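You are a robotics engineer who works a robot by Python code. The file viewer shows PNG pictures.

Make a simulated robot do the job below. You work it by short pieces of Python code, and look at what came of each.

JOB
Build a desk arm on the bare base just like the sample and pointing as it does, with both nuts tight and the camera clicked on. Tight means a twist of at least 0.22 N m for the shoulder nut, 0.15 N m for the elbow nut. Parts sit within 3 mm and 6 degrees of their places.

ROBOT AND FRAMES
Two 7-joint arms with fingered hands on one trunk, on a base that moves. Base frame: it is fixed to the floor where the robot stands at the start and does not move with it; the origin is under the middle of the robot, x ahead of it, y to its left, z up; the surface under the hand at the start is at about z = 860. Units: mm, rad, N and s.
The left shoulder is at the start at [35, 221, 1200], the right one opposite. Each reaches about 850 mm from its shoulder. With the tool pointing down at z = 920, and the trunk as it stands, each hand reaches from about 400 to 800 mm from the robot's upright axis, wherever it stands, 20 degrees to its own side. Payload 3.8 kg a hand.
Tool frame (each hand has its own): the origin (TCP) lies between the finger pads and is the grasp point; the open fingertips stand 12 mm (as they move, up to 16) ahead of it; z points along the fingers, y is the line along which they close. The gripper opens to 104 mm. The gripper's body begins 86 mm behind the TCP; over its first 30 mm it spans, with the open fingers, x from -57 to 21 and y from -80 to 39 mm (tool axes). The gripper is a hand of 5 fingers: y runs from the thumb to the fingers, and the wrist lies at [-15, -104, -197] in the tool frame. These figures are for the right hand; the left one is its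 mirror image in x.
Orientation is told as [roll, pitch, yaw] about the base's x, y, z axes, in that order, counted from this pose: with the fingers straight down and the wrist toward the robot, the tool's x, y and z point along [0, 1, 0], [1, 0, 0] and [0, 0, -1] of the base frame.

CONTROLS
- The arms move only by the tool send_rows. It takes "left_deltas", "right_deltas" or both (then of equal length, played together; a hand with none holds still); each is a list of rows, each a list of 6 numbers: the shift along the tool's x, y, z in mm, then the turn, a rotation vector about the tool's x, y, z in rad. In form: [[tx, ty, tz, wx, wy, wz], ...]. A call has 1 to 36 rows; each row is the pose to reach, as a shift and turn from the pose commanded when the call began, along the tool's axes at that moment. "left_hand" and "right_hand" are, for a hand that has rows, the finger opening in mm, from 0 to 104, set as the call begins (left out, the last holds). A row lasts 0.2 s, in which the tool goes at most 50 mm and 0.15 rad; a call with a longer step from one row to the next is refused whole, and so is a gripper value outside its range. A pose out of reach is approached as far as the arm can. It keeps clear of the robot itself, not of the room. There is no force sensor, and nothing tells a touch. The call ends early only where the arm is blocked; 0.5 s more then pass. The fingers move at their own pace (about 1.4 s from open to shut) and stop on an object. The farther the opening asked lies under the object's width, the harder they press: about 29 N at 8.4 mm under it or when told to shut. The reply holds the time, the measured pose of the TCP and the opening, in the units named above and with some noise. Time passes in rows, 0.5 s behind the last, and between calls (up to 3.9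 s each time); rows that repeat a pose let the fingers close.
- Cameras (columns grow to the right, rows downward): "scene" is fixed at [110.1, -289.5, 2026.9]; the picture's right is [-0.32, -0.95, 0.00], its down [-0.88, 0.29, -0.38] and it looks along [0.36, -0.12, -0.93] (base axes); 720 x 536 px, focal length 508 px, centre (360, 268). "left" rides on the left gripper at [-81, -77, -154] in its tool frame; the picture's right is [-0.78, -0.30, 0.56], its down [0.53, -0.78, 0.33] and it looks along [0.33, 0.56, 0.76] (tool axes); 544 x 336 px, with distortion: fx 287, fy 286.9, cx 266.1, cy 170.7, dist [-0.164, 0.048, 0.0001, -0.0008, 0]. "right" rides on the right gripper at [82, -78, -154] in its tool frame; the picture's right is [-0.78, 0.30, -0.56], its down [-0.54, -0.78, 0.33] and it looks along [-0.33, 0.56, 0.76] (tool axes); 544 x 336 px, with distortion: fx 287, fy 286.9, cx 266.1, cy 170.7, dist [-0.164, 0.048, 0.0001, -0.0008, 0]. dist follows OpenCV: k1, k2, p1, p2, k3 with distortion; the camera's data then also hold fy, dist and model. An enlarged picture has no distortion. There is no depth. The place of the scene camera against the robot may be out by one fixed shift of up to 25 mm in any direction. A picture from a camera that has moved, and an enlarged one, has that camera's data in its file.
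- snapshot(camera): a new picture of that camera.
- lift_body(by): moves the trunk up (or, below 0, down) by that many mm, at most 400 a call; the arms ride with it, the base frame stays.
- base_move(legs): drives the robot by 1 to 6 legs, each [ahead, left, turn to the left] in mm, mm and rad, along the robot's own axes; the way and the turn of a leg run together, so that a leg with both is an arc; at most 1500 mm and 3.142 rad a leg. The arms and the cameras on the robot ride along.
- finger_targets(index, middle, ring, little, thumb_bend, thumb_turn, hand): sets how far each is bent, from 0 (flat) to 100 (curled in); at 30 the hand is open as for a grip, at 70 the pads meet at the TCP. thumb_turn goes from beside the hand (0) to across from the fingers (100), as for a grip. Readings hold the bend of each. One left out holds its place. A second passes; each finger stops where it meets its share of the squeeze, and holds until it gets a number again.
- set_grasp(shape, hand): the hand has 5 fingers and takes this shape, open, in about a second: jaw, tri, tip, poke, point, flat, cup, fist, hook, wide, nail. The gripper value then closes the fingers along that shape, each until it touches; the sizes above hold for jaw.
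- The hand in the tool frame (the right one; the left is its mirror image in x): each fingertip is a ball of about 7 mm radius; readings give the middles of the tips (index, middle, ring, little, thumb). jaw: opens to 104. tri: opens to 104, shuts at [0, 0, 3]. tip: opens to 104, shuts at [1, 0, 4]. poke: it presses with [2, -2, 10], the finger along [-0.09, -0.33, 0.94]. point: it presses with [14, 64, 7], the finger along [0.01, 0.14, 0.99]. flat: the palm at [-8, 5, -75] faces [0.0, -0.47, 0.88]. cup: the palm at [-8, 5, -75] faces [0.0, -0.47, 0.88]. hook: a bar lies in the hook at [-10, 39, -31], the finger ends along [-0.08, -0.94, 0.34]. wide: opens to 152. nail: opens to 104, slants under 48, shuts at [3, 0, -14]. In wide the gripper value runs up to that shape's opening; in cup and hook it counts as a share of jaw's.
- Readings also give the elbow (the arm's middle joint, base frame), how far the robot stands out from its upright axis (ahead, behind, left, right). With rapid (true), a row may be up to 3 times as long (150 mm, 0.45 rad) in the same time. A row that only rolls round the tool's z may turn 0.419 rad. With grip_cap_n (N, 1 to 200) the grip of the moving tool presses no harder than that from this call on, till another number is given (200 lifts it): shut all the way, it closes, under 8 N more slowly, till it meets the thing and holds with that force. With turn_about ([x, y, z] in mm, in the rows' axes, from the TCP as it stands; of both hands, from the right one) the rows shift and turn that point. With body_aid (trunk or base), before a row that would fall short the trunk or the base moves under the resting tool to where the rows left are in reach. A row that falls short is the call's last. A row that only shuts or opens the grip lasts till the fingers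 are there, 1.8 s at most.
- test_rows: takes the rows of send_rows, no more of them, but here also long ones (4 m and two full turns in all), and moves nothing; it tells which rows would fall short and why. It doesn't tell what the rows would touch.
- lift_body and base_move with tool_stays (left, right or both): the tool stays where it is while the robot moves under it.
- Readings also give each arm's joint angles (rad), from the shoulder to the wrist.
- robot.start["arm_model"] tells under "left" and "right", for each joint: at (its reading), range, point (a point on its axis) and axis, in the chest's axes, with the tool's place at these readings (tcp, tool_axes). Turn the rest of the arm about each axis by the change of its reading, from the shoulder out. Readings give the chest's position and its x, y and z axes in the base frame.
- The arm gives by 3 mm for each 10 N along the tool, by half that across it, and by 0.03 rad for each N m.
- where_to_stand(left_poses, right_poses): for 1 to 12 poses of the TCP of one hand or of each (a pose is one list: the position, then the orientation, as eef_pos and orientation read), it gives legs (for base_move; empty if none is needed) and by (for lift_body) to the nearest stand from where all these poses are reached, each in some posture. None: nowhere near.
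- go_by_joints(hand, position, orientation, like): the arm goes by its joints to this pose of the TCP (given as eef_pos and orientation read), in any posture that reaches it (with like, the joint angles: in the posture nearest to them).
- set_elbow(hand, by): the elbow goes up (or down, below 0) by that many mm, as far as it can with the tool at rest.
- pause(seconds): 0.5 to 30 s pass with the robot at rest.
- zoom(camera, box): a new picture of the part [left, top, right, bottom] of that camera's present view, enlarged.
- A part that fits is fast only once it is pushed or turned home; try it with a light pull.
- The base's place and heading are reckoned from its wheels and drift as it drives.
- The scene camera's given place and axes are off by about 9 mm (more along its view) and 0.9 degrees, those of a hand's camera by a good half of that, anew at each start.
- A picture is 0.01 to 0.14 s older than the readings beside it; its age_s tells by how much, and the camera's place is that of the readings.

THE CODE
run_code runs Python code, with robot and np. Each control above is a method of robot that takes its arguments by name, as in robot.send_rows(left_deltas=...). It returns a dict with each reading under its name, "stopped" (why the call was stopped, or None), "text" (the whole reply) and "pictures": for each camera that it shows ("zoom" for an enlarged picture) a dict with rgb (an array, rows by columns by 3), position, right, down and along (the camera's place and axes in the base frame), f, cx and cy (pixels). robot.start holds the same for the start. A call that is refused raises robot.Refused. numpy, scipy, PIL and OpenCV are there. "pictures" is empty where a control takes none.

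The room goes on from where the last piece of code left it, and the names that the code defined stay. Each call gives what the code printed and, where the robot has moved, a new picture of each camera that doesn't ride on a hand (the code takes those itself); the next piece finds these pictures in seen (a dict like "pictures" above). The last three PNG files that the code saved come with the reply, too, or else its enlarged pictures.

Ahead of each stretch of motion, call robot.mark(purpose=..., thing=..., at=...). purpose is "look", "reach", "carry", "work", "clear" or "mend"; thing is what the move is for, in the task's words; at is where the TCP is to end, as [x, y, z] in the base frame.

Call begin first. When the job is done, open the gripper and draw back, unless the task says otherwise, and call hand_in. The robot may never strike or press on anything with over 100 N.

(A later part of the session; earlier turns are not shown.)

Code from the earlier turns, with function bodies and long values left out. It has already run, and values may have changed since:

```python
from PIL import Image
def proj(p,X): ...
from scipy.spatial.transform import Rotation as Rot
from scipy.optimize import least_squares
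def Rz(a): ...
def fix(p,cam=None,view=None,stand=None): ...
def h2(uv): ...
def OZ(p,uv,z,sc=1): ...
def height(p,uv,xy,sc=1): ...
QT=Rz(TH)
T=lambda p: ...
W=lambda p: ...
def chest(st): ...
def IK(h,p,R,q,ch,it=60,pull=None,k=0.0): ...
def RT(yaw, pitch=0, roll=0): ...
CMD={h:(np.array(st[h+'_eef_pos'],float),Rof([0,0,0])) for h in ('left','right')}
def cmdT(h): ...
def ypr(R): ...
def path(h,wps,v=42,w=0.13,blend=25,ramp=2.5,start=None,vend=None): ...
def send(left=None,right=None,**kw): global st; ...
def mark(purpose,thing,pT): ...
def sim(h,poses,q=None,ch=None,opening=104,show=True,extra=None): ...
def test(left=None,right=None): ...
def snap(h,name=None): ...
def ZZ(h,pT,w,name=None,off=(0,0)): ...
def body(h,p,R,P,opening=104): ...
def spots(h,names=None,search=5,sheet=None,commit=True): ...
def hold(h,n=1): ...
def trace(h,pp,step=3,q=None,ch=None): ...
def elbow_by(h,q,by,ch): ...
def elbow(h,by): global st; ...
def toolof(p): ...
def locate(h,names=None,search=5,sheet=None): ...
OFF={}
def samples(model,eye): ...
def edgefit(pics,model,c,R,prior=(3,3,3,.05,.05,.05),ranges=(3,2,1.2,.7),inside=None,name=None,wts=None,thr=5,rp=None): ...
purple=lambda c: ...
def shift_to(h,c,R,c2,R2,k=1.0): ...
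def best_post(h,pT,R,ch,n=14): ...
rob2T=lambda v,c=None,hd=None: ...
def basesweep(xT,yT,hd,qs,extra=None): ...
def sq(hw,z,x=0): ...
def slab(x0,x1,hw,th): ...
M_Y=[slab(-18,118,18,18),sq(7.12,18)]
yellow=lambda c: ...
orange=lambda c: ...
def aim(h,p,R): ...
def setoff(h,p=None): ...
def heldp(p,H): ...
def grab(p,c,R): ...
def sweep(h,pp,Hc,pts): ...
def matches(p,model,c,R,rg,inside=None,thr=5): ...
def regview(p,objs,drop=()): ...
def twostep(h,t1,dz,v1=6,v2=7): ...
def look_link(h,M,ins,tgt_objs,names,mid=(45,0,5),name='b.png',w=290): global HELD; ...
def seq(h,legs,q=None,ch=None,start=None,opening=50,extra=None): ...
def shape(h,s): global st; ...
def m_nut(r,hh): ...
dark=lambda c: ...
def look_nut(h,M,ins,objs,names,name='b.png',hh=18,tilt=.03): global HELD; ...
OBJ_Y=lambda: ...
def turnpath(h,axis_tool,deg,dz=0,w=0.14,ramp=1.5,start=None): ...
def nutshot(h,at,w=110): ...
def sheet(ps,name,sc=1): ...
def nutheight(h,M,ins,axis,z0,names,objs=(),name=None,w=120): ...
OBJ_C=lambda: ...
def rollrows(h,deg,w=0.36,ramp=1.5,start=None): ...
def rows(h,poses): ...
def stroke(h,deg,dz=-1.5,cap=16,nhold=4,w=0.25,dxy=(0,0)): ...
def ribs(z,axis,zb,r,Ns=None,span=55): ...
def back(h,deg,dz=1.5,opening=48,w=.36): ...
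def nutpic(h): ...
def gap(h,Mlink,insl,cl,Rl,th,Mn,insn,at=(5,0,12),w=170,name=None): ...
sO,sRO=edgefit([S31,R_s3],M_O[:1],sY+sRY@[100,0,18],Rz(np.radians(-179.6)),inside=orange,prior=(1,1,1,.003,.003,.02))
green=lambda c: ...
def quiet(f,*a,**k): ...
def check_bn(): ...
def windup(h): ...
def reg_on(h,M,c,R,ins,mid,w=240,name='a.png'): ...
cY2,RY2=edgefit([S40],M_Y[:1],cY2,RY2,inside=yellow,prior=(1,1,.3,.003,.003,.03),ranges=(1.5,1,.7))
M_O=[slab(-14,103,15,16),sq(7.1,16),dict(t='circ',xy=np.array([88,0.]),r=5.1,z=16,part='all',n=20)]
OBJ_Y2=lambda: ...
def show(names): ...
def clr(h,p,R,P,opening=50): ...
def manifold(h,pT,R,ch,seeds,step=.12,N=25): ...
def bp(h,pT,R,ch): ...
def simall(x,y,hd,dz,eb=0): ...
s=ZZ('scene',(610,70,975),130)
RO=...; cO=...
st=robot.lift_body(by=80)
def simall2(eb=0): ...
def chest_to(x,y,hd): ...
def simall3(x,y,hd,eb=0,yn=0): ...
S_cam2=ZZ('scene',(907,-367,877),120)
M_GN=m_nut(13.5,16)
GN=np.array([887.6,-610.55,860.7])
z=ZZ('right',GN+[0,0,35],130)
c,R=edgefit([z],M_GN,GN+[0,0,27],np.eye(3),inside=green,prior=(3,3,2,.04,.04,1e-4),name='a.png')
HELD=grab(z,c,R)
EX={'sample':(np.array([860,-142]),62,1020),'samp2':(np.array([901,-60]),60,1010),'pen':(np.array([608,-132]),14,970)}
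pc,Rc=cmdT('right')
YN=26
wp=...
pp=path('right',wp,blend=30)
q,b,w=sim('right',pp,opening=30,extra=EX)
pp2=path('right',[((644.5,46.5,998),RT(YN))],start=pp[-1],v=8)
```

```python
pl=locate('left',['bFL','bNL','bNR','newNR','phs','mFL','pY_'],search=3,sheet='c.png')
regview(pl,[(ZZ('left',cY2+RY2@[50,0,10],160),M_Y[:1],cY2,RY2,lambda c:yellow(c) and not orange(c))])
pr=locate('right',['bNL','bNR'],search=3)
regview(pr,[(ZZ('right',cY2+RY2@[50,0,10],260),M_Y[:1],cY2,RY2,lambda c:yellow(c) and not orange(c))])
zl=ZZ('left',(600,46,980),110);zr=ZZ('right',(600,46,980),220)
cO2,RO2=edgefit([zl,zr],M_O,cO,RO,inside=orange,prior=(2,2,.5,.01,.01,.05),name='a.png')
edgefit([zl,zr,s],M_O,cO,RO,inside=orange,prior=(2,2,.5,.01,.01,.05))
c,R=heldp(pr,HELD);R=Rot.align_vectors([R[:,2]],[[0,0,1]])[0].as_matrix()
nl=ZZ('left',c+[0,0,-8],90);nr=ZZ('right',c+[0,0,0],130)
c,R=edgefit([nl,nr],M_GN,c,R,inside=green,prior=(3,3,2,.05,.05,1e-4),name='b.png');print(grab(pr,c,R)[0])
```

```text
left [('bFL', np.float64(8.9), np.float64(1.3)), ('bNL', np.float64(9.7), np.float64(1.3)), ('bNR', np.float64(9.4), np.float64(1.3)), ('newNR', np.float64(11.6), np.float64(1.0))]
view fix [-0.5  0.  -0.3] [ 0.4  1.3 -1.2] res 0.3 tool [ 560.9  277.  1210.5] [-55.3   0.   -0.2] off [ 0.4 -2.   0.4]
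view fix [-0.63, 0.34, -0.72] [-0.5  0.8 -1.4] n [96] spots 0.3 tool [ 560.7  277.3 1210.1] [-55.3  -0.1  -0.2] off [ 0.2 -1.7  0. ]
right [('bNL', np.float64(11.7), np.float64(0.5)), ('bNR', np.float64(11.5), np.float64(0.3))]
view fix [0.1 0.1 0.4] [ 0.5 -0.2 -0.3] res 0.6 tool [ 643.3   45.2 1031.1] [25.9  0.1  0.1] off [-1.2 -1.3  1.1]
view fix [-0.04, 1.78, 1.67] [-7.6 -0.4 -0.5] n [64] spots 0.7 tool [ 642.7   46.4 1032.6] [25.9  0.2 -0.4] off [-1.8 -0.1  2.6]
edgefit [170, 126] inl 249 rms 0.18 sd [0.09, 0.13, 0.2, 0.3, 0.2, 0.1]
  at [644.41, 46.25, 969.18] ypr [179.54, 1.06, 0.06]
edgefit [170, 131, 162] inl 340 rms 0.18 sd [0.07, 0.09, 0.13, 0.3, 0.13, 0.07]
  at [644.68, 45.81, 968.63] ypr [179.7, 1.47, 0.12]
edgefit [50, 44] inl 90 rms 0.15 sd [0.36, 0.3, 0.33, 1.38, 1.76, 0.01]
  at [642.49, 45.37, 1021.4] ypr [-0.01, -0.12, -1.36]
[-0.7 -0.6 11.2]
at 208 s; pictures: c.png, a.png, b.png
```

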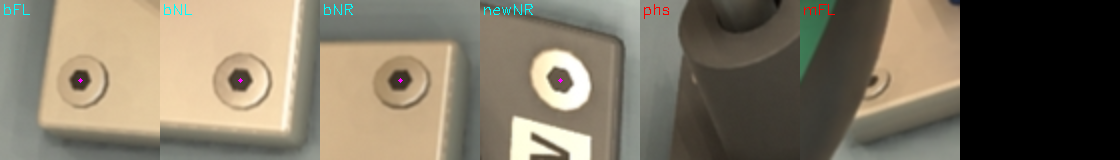

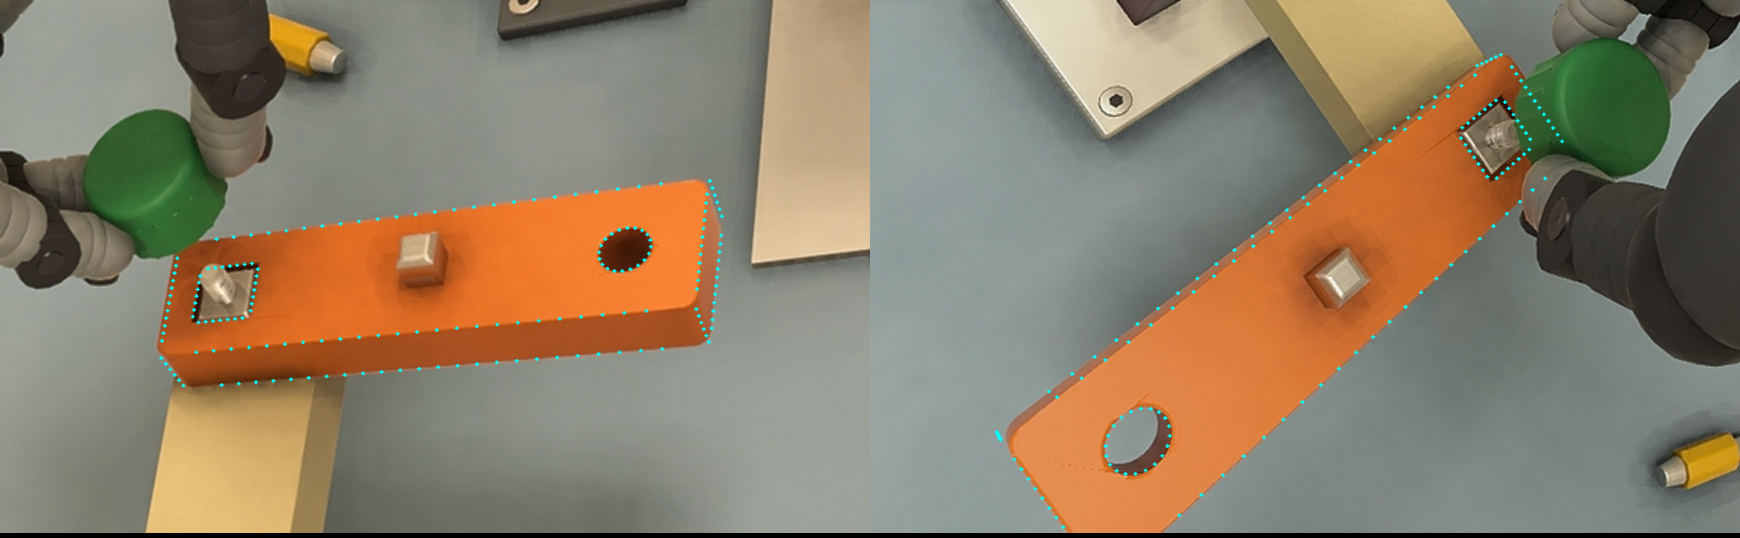

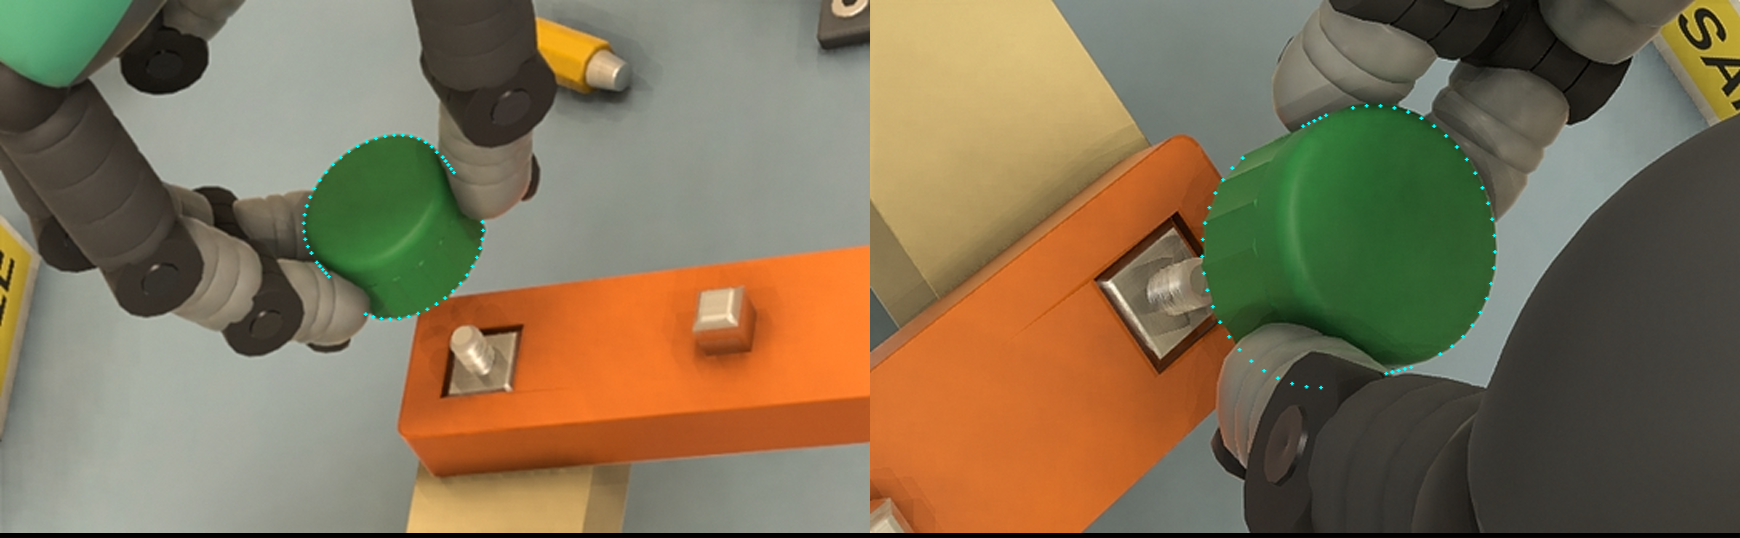

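```python
print(T(OZ(nl,np.array([465,336])/1.6,994.4)), height(nl,np.array([465,336])/1.6,W((644.1,46.2,0))))
AX=np.array([644.15,46.15])
HELD=grab(pr,c,R)
pt,Rt=shift_to('right',c,R,(*AX,997.6),np.eye(3),k=0.5)
pp=path('right',[(pt,Rt)],v=8,ramp=1.5);q,b,w=sim('right',pp,opening=30);assert b['sign'][0]>20
send(right=pp)
def nutlook(name='b.png',lz=True):
    global HELD
    pr=snap('right');spots('right',['bNL','bNR'],search=3)
    regview(pr,[(ZZ('right',(590,46,980),260),M_O,cO2,RO2,orange),(ZZ('right',cY2+RY2@[40,0,10],220),M_Y[:1],cY2,RY2,lambda c:yellow(c) and not orange(c))])
    pl=snap('left');spots('left',['bFL','bNL','bNR','newNR'],search=3)
    regview(pl,[(ZZ('left',(600,46,980),110),M_O,cO2,RO2,orange),(ZZ('left',cY2+RY2@[50,0,10],160),M_Y[:1],cY2,RY2,lambda c:yellow(c) and not orange(c))])
    c,R=heldp(pr,HELD);R=Rot.align_vectors([R[:,2]],[[0,0,1]])[0].as_matrix()
    nl=ZZ('left',c+[0,0,0],90);nr=ZZ('right',c+[0,0,0],130)
    c,R=edgefit([nl,nr],M_GN,c,R,inside=green,prior=(3,3,2,.04,.04,1e-4),name=name);HELD=grab(pr,c,R);print(HELD[0],st['right_fingertips']);return c,R
c,R=nutlook()
```

```text
[643.3  46.6 994.4] (np.float64(993.4603561668848), np.float64(0.3975733200966642))
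right 5 rows; miss 0.0 {'sign': (36, 'wrist', 4), 'wallR': (407, 'elbow', 4), 'wallB': (292, 'palm', 4)} elbow [ 552.  -340.3 1249.3] q [1.51, 0.24, -1.69, 1.67, 0.83, -1.23, 1.35]
right at [ 645.6   46.7 1008. ] ypr [26.  -0.2  0.4] off [-0.6 -0.5  1.8] [-4. -1.  0.] open 17.9 elbow [ 552.7 -339.7 1248.2] q [1.504, 0.239, -1.682, 1.674, 0.833, -1.237, 1.34]
right [('bNL', np.float64(11.9), np.float64(0.3)), ('bNR', np.float64(11.5), np.float64(0.3))]
view fix [-0.44, 1.55, 0.8] [-7.5 -0.4 -1.5] n [103, 60] spots 0.5 tool [ 644.4   47.2 1009. ] [25.9 -0.1  0.1] off [-1.7  0.1  2.8]
left [('bFL', np.float64(8.9), np.float64(1.3)), ('bNL', np.float64(9.8), np.float64(1.3)), ('bNR', np.float64(9.5), np.float64(1.4)), ('newNR', np.float64(11.8), np.float64(1.0))]
view fix [-0.41, 0.19, -0.69] [-0.1  1.4 -1.3] n [144, 89] spots 0.6 tool [ 561.   277.3 1210. ] [-55.3  -0.   -0.3] off [ 0.4 -1.7 -0.1]
edgefit [47, 42] inl 85 rms 0.14 sd [0.35, 0.29, 0.34, 1.34, 1.62, 0.01]
  at [644.4, 46.33, 997.71] ypr [0.0, -0.22, -0.74]
[-0.8 -0.4 11.3] [[8.9, 13.7, 3.7], [-9.7, 14.0, 4.7], [-25.2, -5.2, -65.0], [-36.9, -4.3, -70.6], [0.9, -18.8, 2.3]]
at 209 s; pictures: scene, b.png
```

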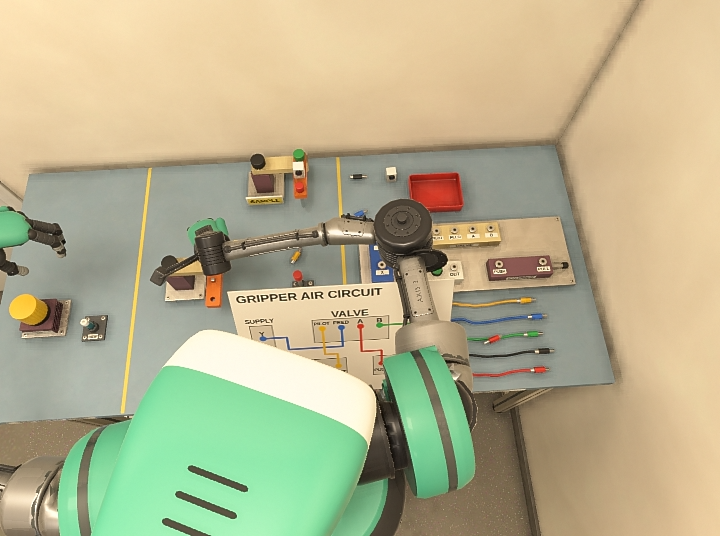

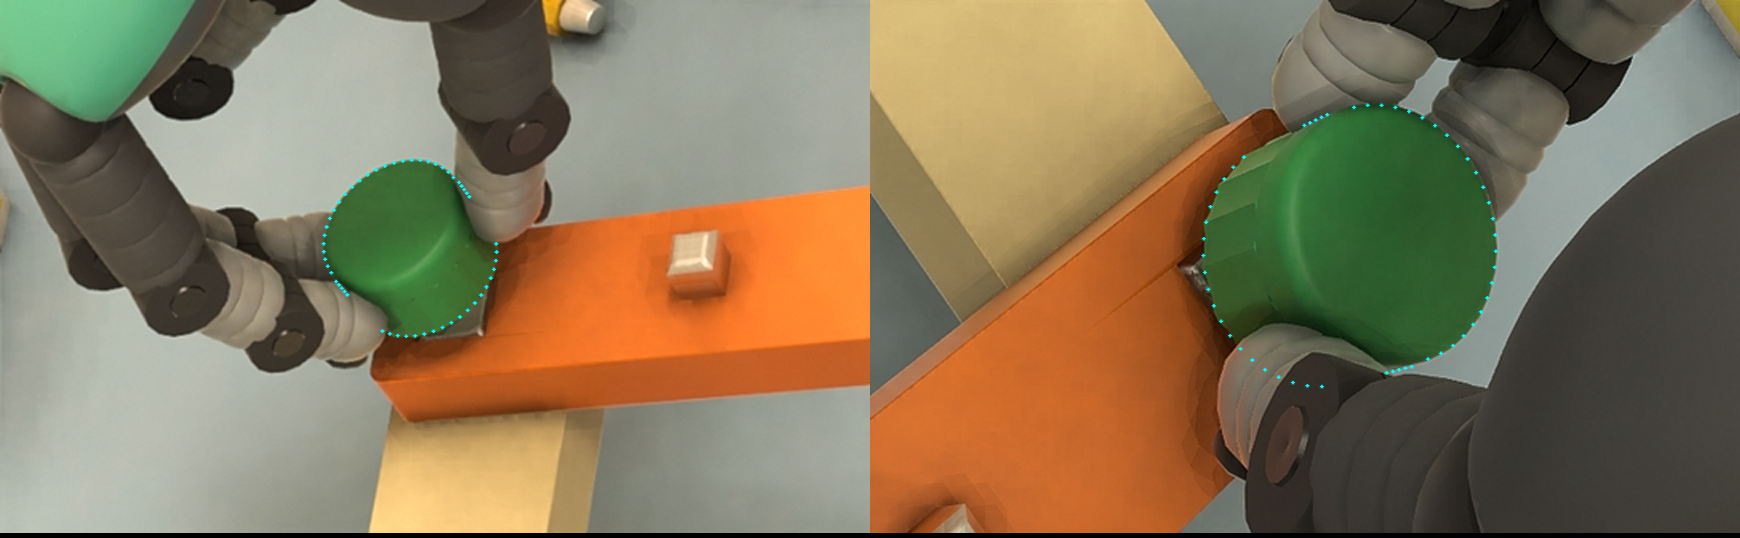

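```python
AX=np.array([643.95,46.25])
pt,Rt=shift_to('right',c,R,(*AX,987.8),np.eye(3),k=0.0)
pp=path('right',[(pt,Rt)],v=3.5,ramp=1);q,b,w=sim('right',pp,opening=30);assert b['sign'][0]>20
send(right=pp)
c,R=nutlook()
```

```text
right 4 rows; miss 0.0 {'sign': (27, 'wrist', 3), 'wallR': (407, 'elbow', 1), 'wallB': (292, 'palm', 2)} elbow [ 551.4 -339.8 1243.2] q [1.49, 0.23, -1.7, 1.66, 0.81, -1.22, 1.35]
right at [646.5  46.3 998.5] ypr [26.  -0.3  0.5] off [ 0.7 -0.8  2.2] [-2. -2.  0.] open 17.9 elbow [ 553.7 -338.2 1246.3] q [1.499, 0.236, -1.705, 1.667, 0.819, -1.216, 1.356]
right [('bNL', np.float64(11.6), np.float64(2.1)), ('bNR', np.float64(11.6), np.float64(2.0))]
view fix [0.17, -0.26, 2.07] [-8.7 -0.  -2.8] n [90, 61] spots 0.4 tool [ 644.4   47.  1000.2] [25.9 -0.1  0.1] off [-1.3 -0.1  3.9]
left [('bFL', np.float64(8.9), np.float64(1.2)), ('bNL', np.float64(9.8), np.float64(1.3)), ('bNR', np.float64(9.5), np.float64(1.4)), ('newNR', np.float64(11.8), np.float64(1.0))]
view fix [-0.44, 0.61, -0.67] [-0.9  1.2 -1.7] n [126, 99] spots 1.0 tool [ 560.6  277.6 1210. ] [-55.3  -0.1  -0.3] off [ 0.  -1.4 -0.1]
edgefit [48, 41] inl 84 rms 0.11 sd [0.35, 0.31, 0.35, 1.41, 1.61, 0.01]
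  at [644.25, 46.12, 989.04] ypr [-0.0, -0.78, -0.49]
[-0.7 -0.6 11.1] [[8.9, 13.7, 3.7], [-9.7, 14.0, 4.7], [-25.2, -5.2, -65.0], [-36.9, -4.3, -70.6], [0.9, -18.8, 2.3]]
at 210 s; pictures: scene, b.png
```

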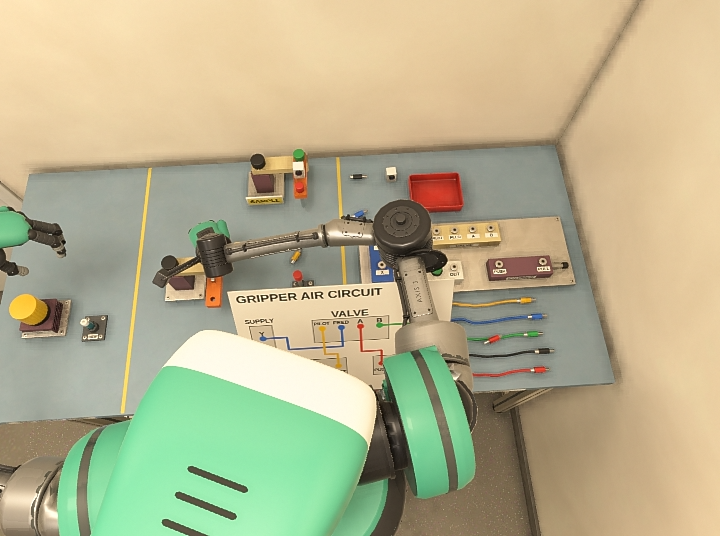

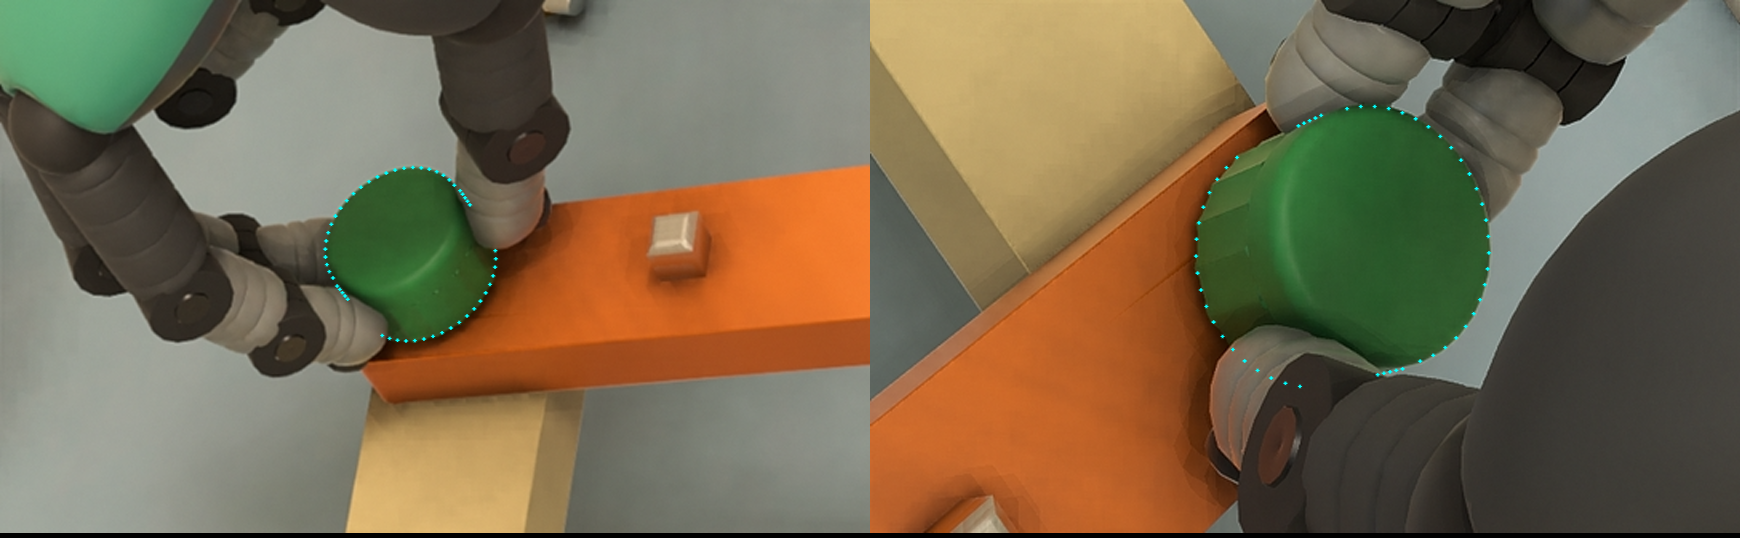

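```python
pp=rollrows('right',-100,w=.2);q=np.array(st['right_joint angles']);ch=chest(st)
for p_,R_ in pp:
    q,ep,er,P=IK('right',p_,R_,q,ch);print(ypr(R_)[0].round(),q.round(2).tolist(),round(ep,1),T(P[3]).round(),round(clr('right',p_,R_,P,30)))
print(st['right joints allow a turn about the tool\'s z of'] if 'right joints allow a turn about the tool\'s z of' in st else st['text'])
legs=[('in',[((640,80,1090),RT(-30)),((644,46,1050),RT(-30))]),('down',[((644,46,999),RT(-30))]),('turn',[((644,46,999),RT(-100)),((644,46,999),RT(-150))]),('more',[((644,46,999),RT(-170))]),('back',[((644,46,999),RT(-100)),((644,46,999),RT(-30))])]
seq('left',legs,opening=44)
```

```text
22.0 [1.49, 0.21, -1.71, 1.65, 0.8, -1.25, 1.42] 0.0 [ 550. -334. 1245.] 27
12.0 [1.48, 0.16, -1.7, 1.61, 0.79, -1.37, 1.56] 0.0 [ 548. -319. 1243.] 27
2.0 [1.47, 0.1, -1.69, 1.55, 0.79, -1.5, 1.71] 0.0 [ 545. -301. 1240.] 34
-9.0 [1.45, 0.03, -1.67, 1.48, 0.81, -1.61, 1.84] 0.0 [ 540. -282. 1236.] 35
-19.0 [1.44, -0.04, -1.65, 1.39, 0.83, -1.71, 1.96] 0.0 [ 534. -263. 1232.] 30
-30.0 [1.42, -0.1, -1.63, 1.28, 0.85, -1.8, 2.07] 0.0 [ 526. -244. 1228.] 25
-41.0 [1.4, -0.18, -1.6, 1.15, 0.87, -1.88, 2.18] 0.0 [ 516. -225. 1224.] 21
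-51.0 [1.38, -0.25, -1.57, 1.01, 0.89, -1.94, 2.28] 0.0 [ 505. -206. 1222.] 20
-62.0 [1.44, -0.33, -1.65, 0.84, 1.06, -1.93, 2.4] 0.0 [ 494. -185. 1237.] 36
-71.0 [1.47, -0.33, -1.69, 0.82, 1.19, -1.93, 2.54] 5.8 [ 496. -185. 1244.] 43
-74.0 [1.48, -0.33, -1.7, 0.8, 1.23, -1.93, 2.59] 7.7 [ 496. -185. 1246.] 45
[1.571, -2.269]
in miss 0 marg (0.36, 6) {} elbow [ 310.  306. 1160.] [0.92, 0.82, -0.88, 1.98, 1.07, -1.24, 0.22]
down miss 0 marg (0.53, 4) {'sign': (22, 'cam')} elbow [ 299.  303. 1144.] [0.83, 0.83, -0.93, 1.95, 0.99, -1.14, 0.21]
turn miss 0 marg (0.05, 6) {'sign': (24, 'cam')} elbow [ 430.  192. 1198.] [1.27, 0.31, -1.21, 0.98, 1.72, -1.96, -2.09]
more miss 0 marg (0.04, 6) {} elbow [ 447.  173. 1235.] [1.44, 0.24, -1.54, 0.92, 1.86, -1.97, -2.43]
back miss 0 marg (0.04, 6) {'sign': (22, 'cam')} elbow [ 317.  328. 1239.] [1.38, 0.95, -1.56, 1.95, 1.15, -0.85, 0.39]
at 210 s; pictures: none, as the robot has not moved
```

```python
mark('work','green elbow nut',(644,46,999))
s0=(CMD['right'][0]+[0,0,-0.8],CMD['right'][1])
pp=rollrows('right',-46,start=s0,w=.2);q,b,w=sim('right',pp,opening=30);assert b['sign'][0]>18
send(right=pp);print(st['right_fingertips'])
snap('right','a.png');z=ZZ('left',(644,46,995),90,'b.png')
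```

```text
right 6 rows; miss 0.0 {'sign': (25, 'wrist', 0), 'wallR': (413, 'elbow', 0), 'wallB': (294, 'palm', 0)} elbow [ 532.6 -260.6 1230.8] q [1.43, -0.04, -1.65, 1.38, 0.83, -1.72, 1.97]
right at [646.8  46.9 998.6] ypr [-20.2   0.1   0.5] off [ 1.1 -0.2  3.1] [-3. -2. -4.] open 17.9 elbow [ 534.8 -264.4 1227.4] q [1.428, -0.04, -1.637, 1.382, 0.817, -1.733, 1.965]
[[8.3, 12.7, 3.3], [-8.7, 13.9, 3.6], [-25.2, -5.2, -65.0], [-36.9, -4.3, -70.6], [-1.4, -18.8, 3.0]]
at 212 s; pictures: scene, a.png, b.png
```

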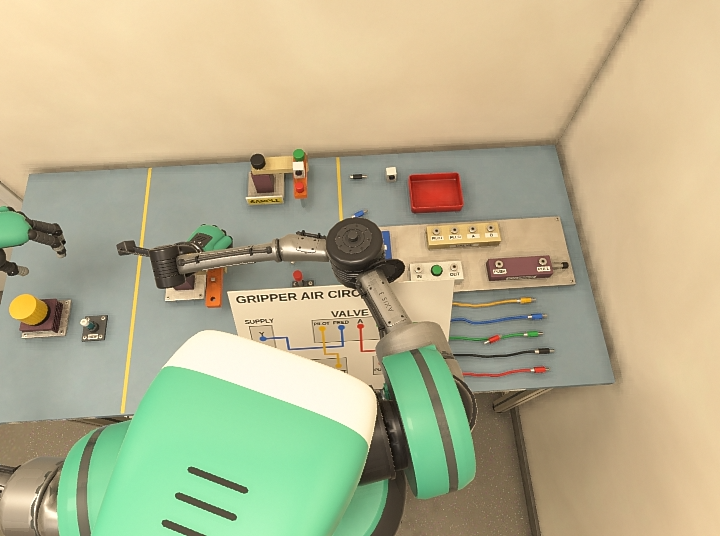

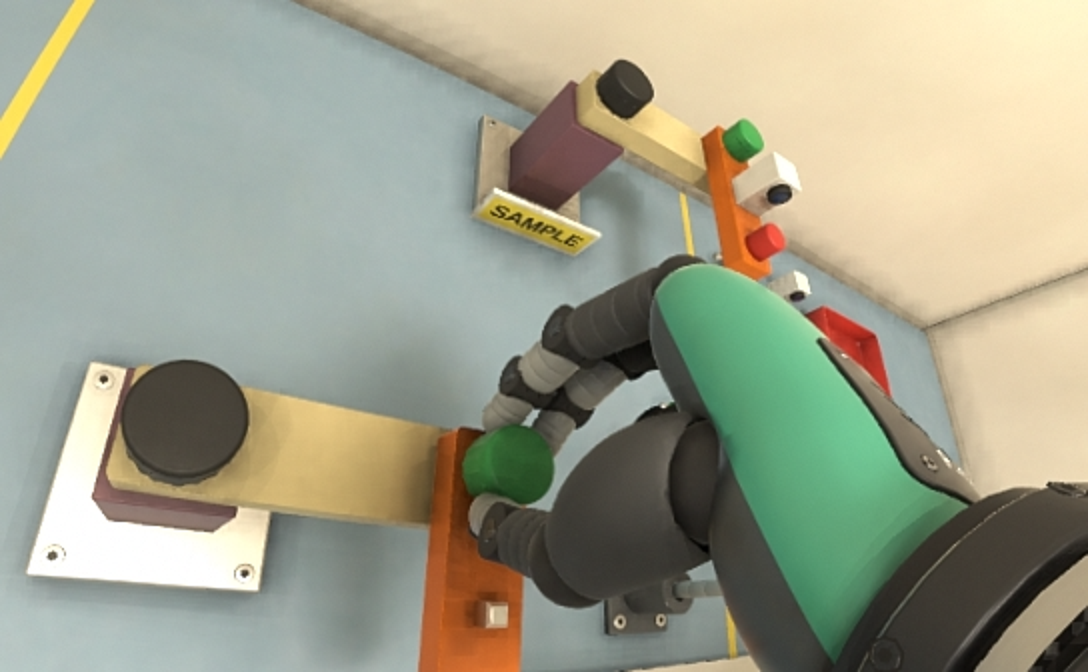

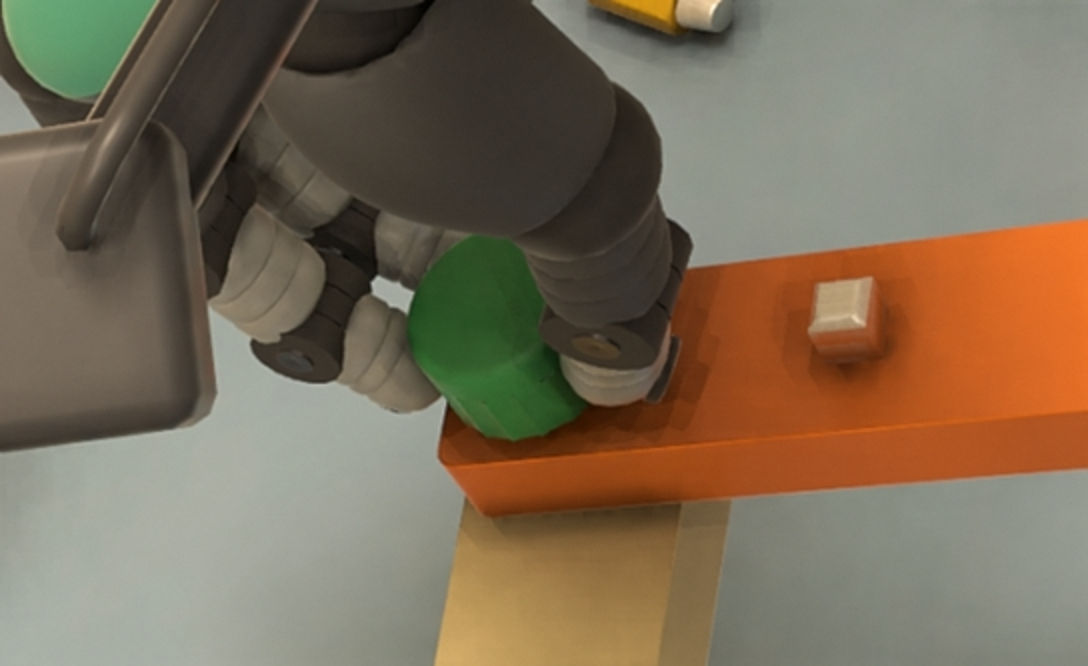

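```python
pr=locate('right',['bNL','bNR','bFL'],search=3)
R_s4=ZZ('right',(860,-142,1000),100,'a.png');R_c4=ZZ('right',(907,-367,877),90,'b.png')
L_s4=ZZ('left',(860,-142,1000),90)
Image.fromarray(S_cam2['rgb']).save('c.png')
print(sO)
```

```text
right [('bNL', np.float64(14.7), np.float64(0.9)), ('bNR', np.float64(12.4), np.float64(0.7)), ('bFL', np.float64(12.9), np.float64(0.9))]
view fix [ 0.  -0.5 -0.3] [-0.7  0.  -0.2] res 0.3 tool [645.8  46.2 998.7] [-20.2   0.1   0.6] off [ 0.1 -0.9  3.2]
[ 902.4 -141.8  969.2]
at 212 s; pictures: a.png, b.png, c.png
```

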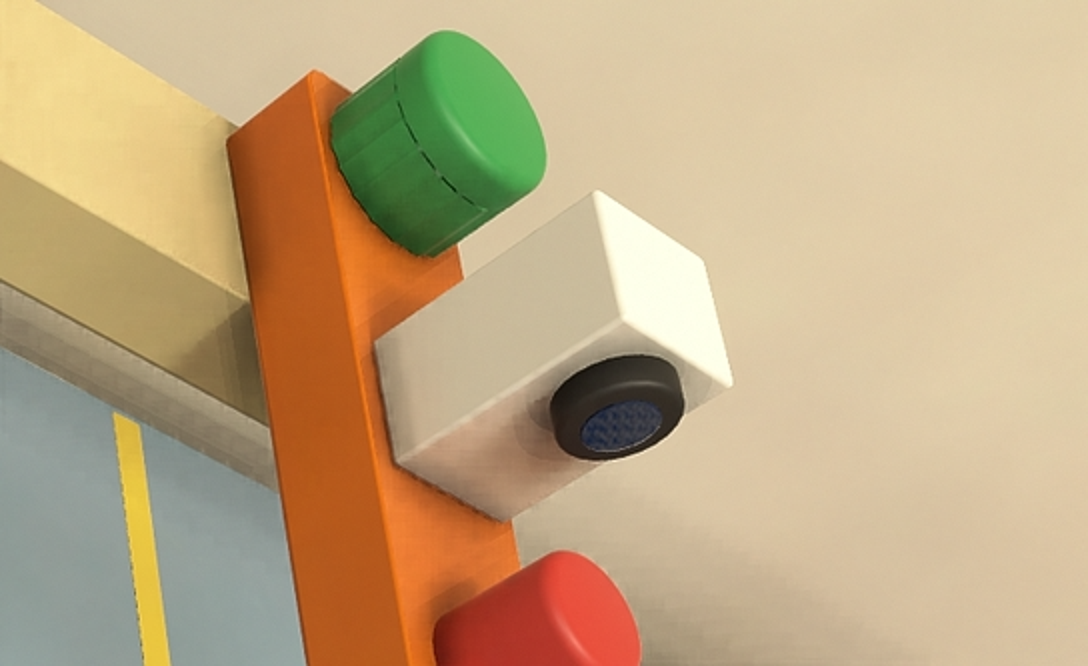

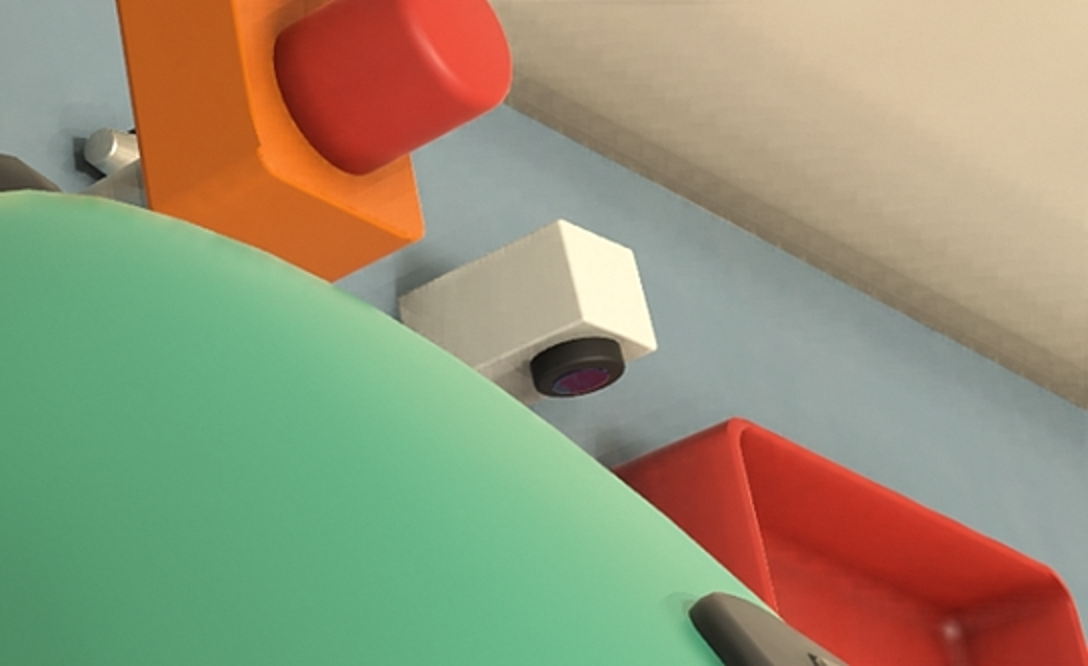

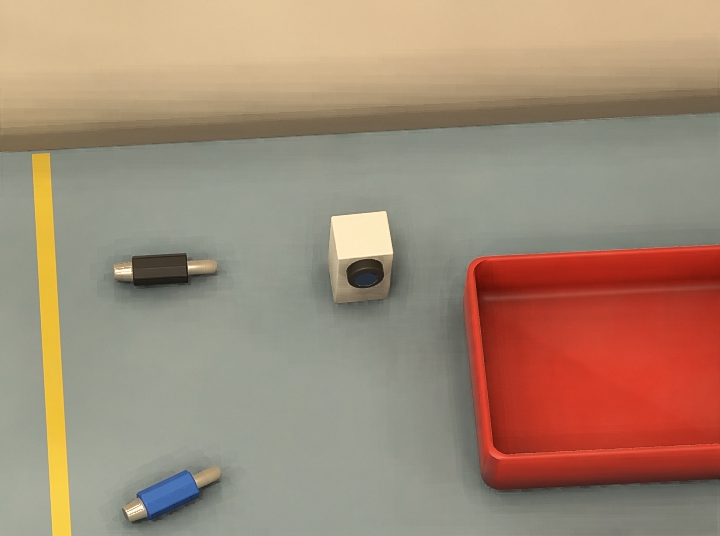

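```python
def boxpts(c,yaw,d,idx): # idx: (sx,sy,sz)
    return np.array([c+Rz(yaw)@np.array([sx*d[0]/2,sy*d[1]/2,sz*d[2]]) for sx,sy,sz in idx])
o1=[((1,1,1),(596,190)),((1,-1,1),(706,259)),((-1,-1,1),(733,384)),((-1,1,1),(623,319)),((1,1,0),(373,343)),((-1,1,0),(394,463)),((-1,-1,0),(510,521))]
o2=[((1,1,1),(331,216.5)),((1,-1,1),(386,211.5)),((-1,-1,1),(393,253.5)),((-1,1,1),(337,258)),((-1,1,0),(335,303)),((-1,-1,0),(388,298))]
o3=[((1,1,1),(560,219)),((1,-1,1),(632,249)),((-1,-1,1),(657,349)),((-1,1,1),(583,321)),((1,1,0),(398,297))]
def res(x):
    d=x[:3];r=[]
    for p,o,c,yw,sc in ((R_s4,o1,np.r_[x[3:5],985.4],x[5],2),(S_cam2,o2,np.r_[x[6:8],860.6],x[8],1),(R_c4,o3,np.r_[x[6:8]+x[9:11],860.6],x[8],2)):
        u=proj(fix(p),boxpts(c,yw,d,[a for a,b in o])@QT.T);uv=np.array([h2(b) if sc==2 else b for a,b in o]);r.append((u-uv).ravel())
    return np.concatenate(r+[x[9:11]/2])
sol=least_squares(res,[22,22,34,855,-142,0,907,-367,0,0,0]);x=sol.x;print(x[:5].round(2),np.degrees(x[5]),x[6:8].round(2),np.degrees(x[8]),x[9:],np.abs(sol.fun).max())
sO4,RsO4=edgefit([ZZ('right',(860,-142,985),130)],M_O[:1],sO,Rz(np.pi),inside=orange,prior=(2,2,.3,.003,.003,.03),name='a.png')
print('camera on link',RsO4.T@(np.r_[x[3:5],985.4]-sO4))
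```

```text
[  21.2   23.9   35.1  855.5 -142.9] 1.2076986524652413 [ 910.8 -367.6] 3.400754211850201 [ 0.5 -0.8] 1.784987026974477
edgefit [74] inl 69 rms 0.21 sd [0.48, 0.42, 0.27, 0.16, 0.14, 0.24]
  at [901.23, -141.6, 969.1] ypr [-179.86, -0.0, 0.03]
camera on link [45.7  1.2 16.3]
at 212 s; pictures: a.png
```

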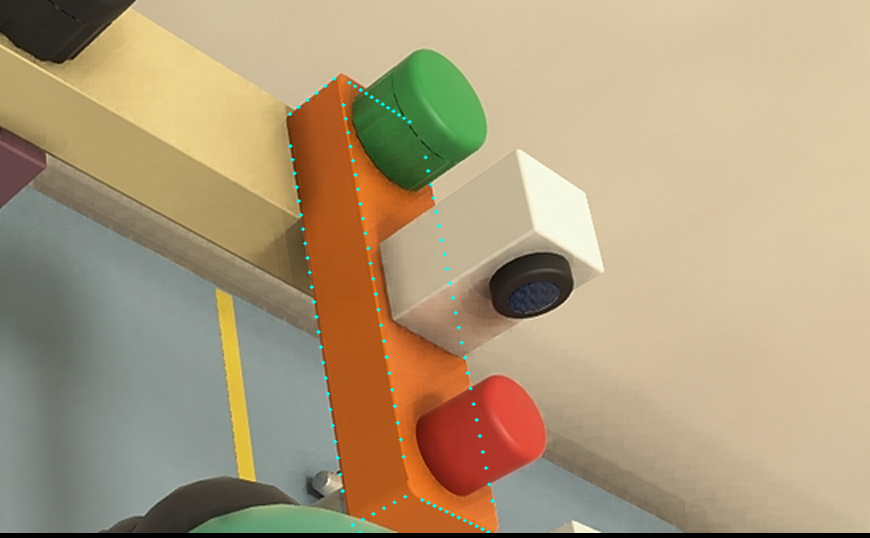

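```python
def mutual(ppL,ppR,qL=None,qR=None,oL=50,oR=50):
    qL=np.array(st['left_joint angles']) if qL is None else qL;qR=np.array(st['right_joint angles']) if qR is None else qR;ch=chest(st);n=max(len(ppL),len(ppR));out=[]
    for i in range(n):
        a=ppL[min(i,len(ppL)-1)];b=ppR[min(i,len(ppR)-1)]
        qL,_,_,PL=IK('left',*a,qL,ch);qR,_,_,PR=IK('right',*b,qR,ch)
        A=body('left',*a,PL,oL);B=body('right',*b,PR,oR)
        out.append(int((np.linalg.norm(A[:,None,:3]-B[None,:,:3],axis=2)-A[:,None,3]-B[None,:,3]).min()))
    print('mutual',out)
CAMP=np.array([910.8,-367.6,860.6])
OFF['right']=(np.array([0.,-1,1]),np.eye(3))
pc,Rc=cmdT('right');s0=(CMD['right'][0]+[0,0,2.5],CMD['right'][1])
ppR=[s0,s0]+path('right',[(pc+[0,0,65],Rc),((730,-130,1120),RT(5)),((880,-350,1050),RT(3)),aim('right',CAMP+[0,0,80],RT(3))],start=s0,blend=25)
q,b,w=sim('right',ppR,opening=42,extra=EX);trace('right',ppR,3)
pp2=path('right',[(CAMP+[0,0,26],RT(3))],start=ppR[-1],v=10);sim('right',pp2,q=q,opening=48)
for eb in (0,50,80):
    qL=elbow_by('left',np.array(st['left_joint angles']),eb,chest(st)) if eb else np.array(st['left_joint angles'])
    print(eb);seq('left',legs,q=qL,opening=44)
```

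```text
right 21 rows; miss 0.0 {'sign': (28, 'elbow', 1), 'wallR': (209, 'elbow', 15), 'wallB': (29, 'finger', 20), 'sample': (61, 'finger', 12), 'samp2': (123, 'finger', 11), 'pen': (134, 'finger', 0)} elbow [ 509.4 -500.8 1218.9] q [1.31, 0.8, -1.53, 1.05, 1.12, -0.75, 0.59]
0 [645.7  47.1 998. ] [ 533.2 -261.  1229.6] [1.43, -0.04, -1.64, 1.38, 0.82, -1.73, 1.96] 0
3 [ 646.3   45.9 1029.7] [ 536.5 -264.  1244.1] [1.47, -0.03, -1.59, 1.41, 0.85, -1.77, 1.94] 0
6 [ 682.   -29.1 1086.1] [ 554.3 -356.8 1272.8] [1.56, 0.3, -1.53, 1.69, 0.9, -1.7, 1.7] 0
9 [ 732.8 -131.8 1114.6] [ 533.2 -467.5 1283.3] [1.6, 0.68, -1.48, 1.85, 0.97, -1.47, 1.3] 0
12 [ 796.9 -228.1 1088.8] [ 505.3 -520.1 1272.3] [1.54, 0.88, -1.49, 1.74, 0.99, -1.27, 1.05] 0
15 [ 861.8 -323.  1057.6] [ 492.2 -537.5 1262.6] [1.49, 0.96, -1.49, 1.48, 1.07, -1.06, 0.78] 0
18 [ 902.5 -362.1  969.3] [ 504.2 -514.1 1231.2] [1.35, 0.86, -1.52, 1.16, 1.1, -0.82, 0.63] 0
20 [ 910.8 -366.6  939.6] [ 509.4 -500.8 1218.9] [1.31, 0.8, -1.53, 1.05, 1.12, -0.75, 0.59] 0
right 8 rows; miss 0.0 {'sign': (7, 'elbow', 7), 'wallR': (247, 'elbow', 0), 'wallB': (26, 'finger', 0)} elbow [ 512.6 -482.4 1196.3] q [1.23, 0.73, -1.54, 0.92, 1.13, -0.64, 0.57]
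0
in miss 0 marg (0.36, 6) {} elbow [ 310.  306. 1160.] [0.92, 0.82, -0.88, 1.98, 1.07, -1.24, 0.23]
down miss 0 marg (0.53, 4) {'sign': (22, 'cam')} elbow [ 299.  304. 1145.] [0.83, 0.83, -0.93, 1.95, 0.99, -1.13, 0.21]
turn miss 0 marg (0.05, 6) {'sign': (24, 'cam')} elbow [ 430.  192. 1198.] [1.27, 0.31, -1.21, 0.99, 1.72, -1.96, -2.08]
more miss 0 marg (0.04, 6) {} elbow [ 447.  174. 1235.] [1.44, 0.25, -1.54, 0.92, 1.86, -1.97, -2.42]
back miss 0 marg (0.04, 6) {'sign': (22, 'cam')} elbow [ 317.  329. 1239.] [1.38, 0.95, -1.56, 1.95, 1.15, -0.85, 0.39]
50
in miss 0 marg (0.52, 4) {} elbow [ 316.  331. 1253.] [1.44, 0.96, -1.48, 1.98, 1.25, -0.95, 0.37]
down miss 0 marg (0.53, 4) {'sign': (22, 'cam')} elbow [ 317.  328. 1235.] [1.35, 0.95, -1.54, 1.95, 1.14, -0.86, 0.39]
turn miss 0 marg (0.17, 6) {'sign': (24, 'cam')} elbow [ 435.  200. 1231.] [1.41, 0.34, -1.5, 0.99, 1.96, -1.84, -2.12]
more miss 0 marg (0.04, 6) {} elbow [ 447.  174. 1237.] [1.44, 0.25, -1.56, 0.92, 1.88, -1.96, -2.43]
back miss 0 marg (0.05, 6) {'sign': (22, 'cam')} elbow [ 318.  329. 1244.] [1.41, 0.95, -1.6, 1.95, 1.16, -0.83, 0.4]
80
in miss 0 marg (0.45, 3) {} elbow [ 325.  319. 1345.] [1.99, 0.88, -2.12, 1.98, 1.41, -0.65, 0.47]
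down miss 0 marg (0.4, 3) {'sign': (22, 'cam')} elbow [ 338.  315. 1327.] [1.89, 0.85, -2.16, 1.95, 1.26, -0.56, 0.56]
turn miss 0 marg (0.28, 6) {'sign': (24, 'cam')} elbow [ 440.  199. 1265.] [1.56, 0.33, -1.8, 0.99, 2.2, -1.73, -2.18]
more miss 0 marg (0.15, 6) {} elbow [ 452.  171. 1267.] [1.58, 0.23, -1.84, 0.92, 2.11, -1.86, -2.48]
back miss 0 marg (0.16, 6) {'sign': (22, 'cam')} elbow [ 342.  308. 1344.] [1.97, 0.81, -2.27, 1.95, 1.28, -0.5, 0.6]
at 212 s; pictures: none, as the robot has not moved
```

```python
mark('reach','green elbow nut',(644,46,1000))
elbow('left',72)
Y0=15
legs=[('in',[((632,90,1095),RT(0)),((644,46,1050),RT(Y0))]),('down',[((644,46,999),RT(Y0))]),('turn',[((644,46,998),RT(-70)),((644,46,998),RT(-165))]),('back',[((644,46,999),RT(-70)),((644,46,999),RT(Y0))])]
seq('left',legs,opening=44)
setoff('left')
ppL=path('left',[((625,110,1110),RT(-5)),aim('left',(644.1,46.2,1060),RT(Y0)),aim('left',(644.1,46.2,1016),RT(Y0))],blend=20,v=36)
ppL=hold('left',len(ppR)-len(ppL))+ppL
print(len(ppL),len(ppR));mutual(ppL,ppR);sim('left',ppL,opening=44);test(left=ppL,right=ppR)
```

```text
left at [ 560.5  278.8 1209.8] ypr [-55.2  -0.   -0.2] off [-0.  -0.2 -0.3] [ 0.  0. -0.] open 48.4 elbow [ 210.1  368.9 1307. ] q [1.939, 1.374, -1.595, 1.632, 2.15, -1.449, -0.843]
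in miss 0 marg (0.38, 4) {} elbow [ 359.  302. 1308.] [1.76, 0.79, -1.84, 2.07, 0.94, -1.28, 1.5]
down miss 0 marg (0.44, 4) {'sign': (39, 'wrist')} elbow [ 365.  298. 1287.] [1.67, 0.76, -1.9, 2.04, 0.81, -1.22, 1.56]
turn miss 0 marg (0.15, 6) {'sign': (16, 'cam')} elbow [ 449.  179. 1258.] [1.55, 0.26, -1.77, 0.94, 2.09, -1.85, -2.39]
back miss 0 marg (0.16, 6) {'sign': (16, 'cam')} elbow [ 369.  293. 1306.] [1.77, 0.74, -2.0, 2.04, 0.85, -1.17, 1.61]
tool [ 561.4  276.7 1210.9] [-55.1  -0.1  -0.1] reading [ 560.5  278.8 1209.8] [-55.2  -0.   -0.2]
21 21
mutual [84, 84, 80, 71, 74, 105, 145, 182, 211, 232, 247, 261, 275, 290, 305, 307, 303, 291, 290, 295, 297]
left 21 rows; miss 0.0 {'sign': (53, 'wrist', 20), 'wallR': (750, 'cam', 19), 'wallB': (295, 'finger', 20)} elbow [ 361.3  301.2 1294.4] q [1.7, 0.78, -1.88, 2.06, 0.85, -1.23, 1.53]
every row is in reach
at 214 s; pictures: scene
```

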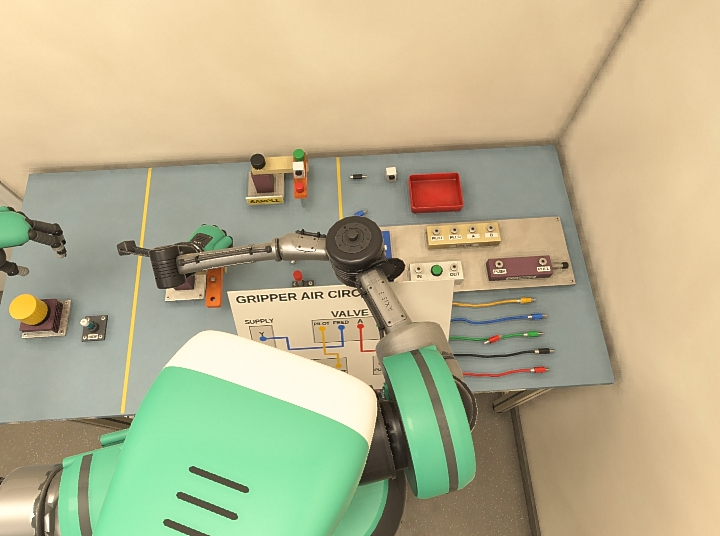

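```python
send(left=ppL,right=ppR,left_hand=43,right_hand=42)
pl=locate('left',search=3,sheet='c.png');Image.fromarray(pl['rgb']).resize((1088,672)).save('a.png')
snap('right','b.png')
```

```text
left at [ 642.4   50.5 1015.8] ypr [14.8  0.3  0.2] off [-0.8  2.   0.6] [ 1.  4. -1.] open 43.3 elbow [ 366.2  301.8 1292.7] q [1.71, 0.784, -1.888, 2.061, 0.859, -1.232, 1.534]
right at [ 911.7 -366.4  941.2] ypr [ 2.9 -0.1  0. ] off [0.9 0.2 1.6] [ 0. -1. -2.] open 42.3 elbow [ 509.2 -504.2 1217.4] q [1.306, 0.805, -1.51, 1.063, 1.11, -0.764, 0.595]
left []
at 219 s; pictures: scene, c.png, a.png, b.png
```

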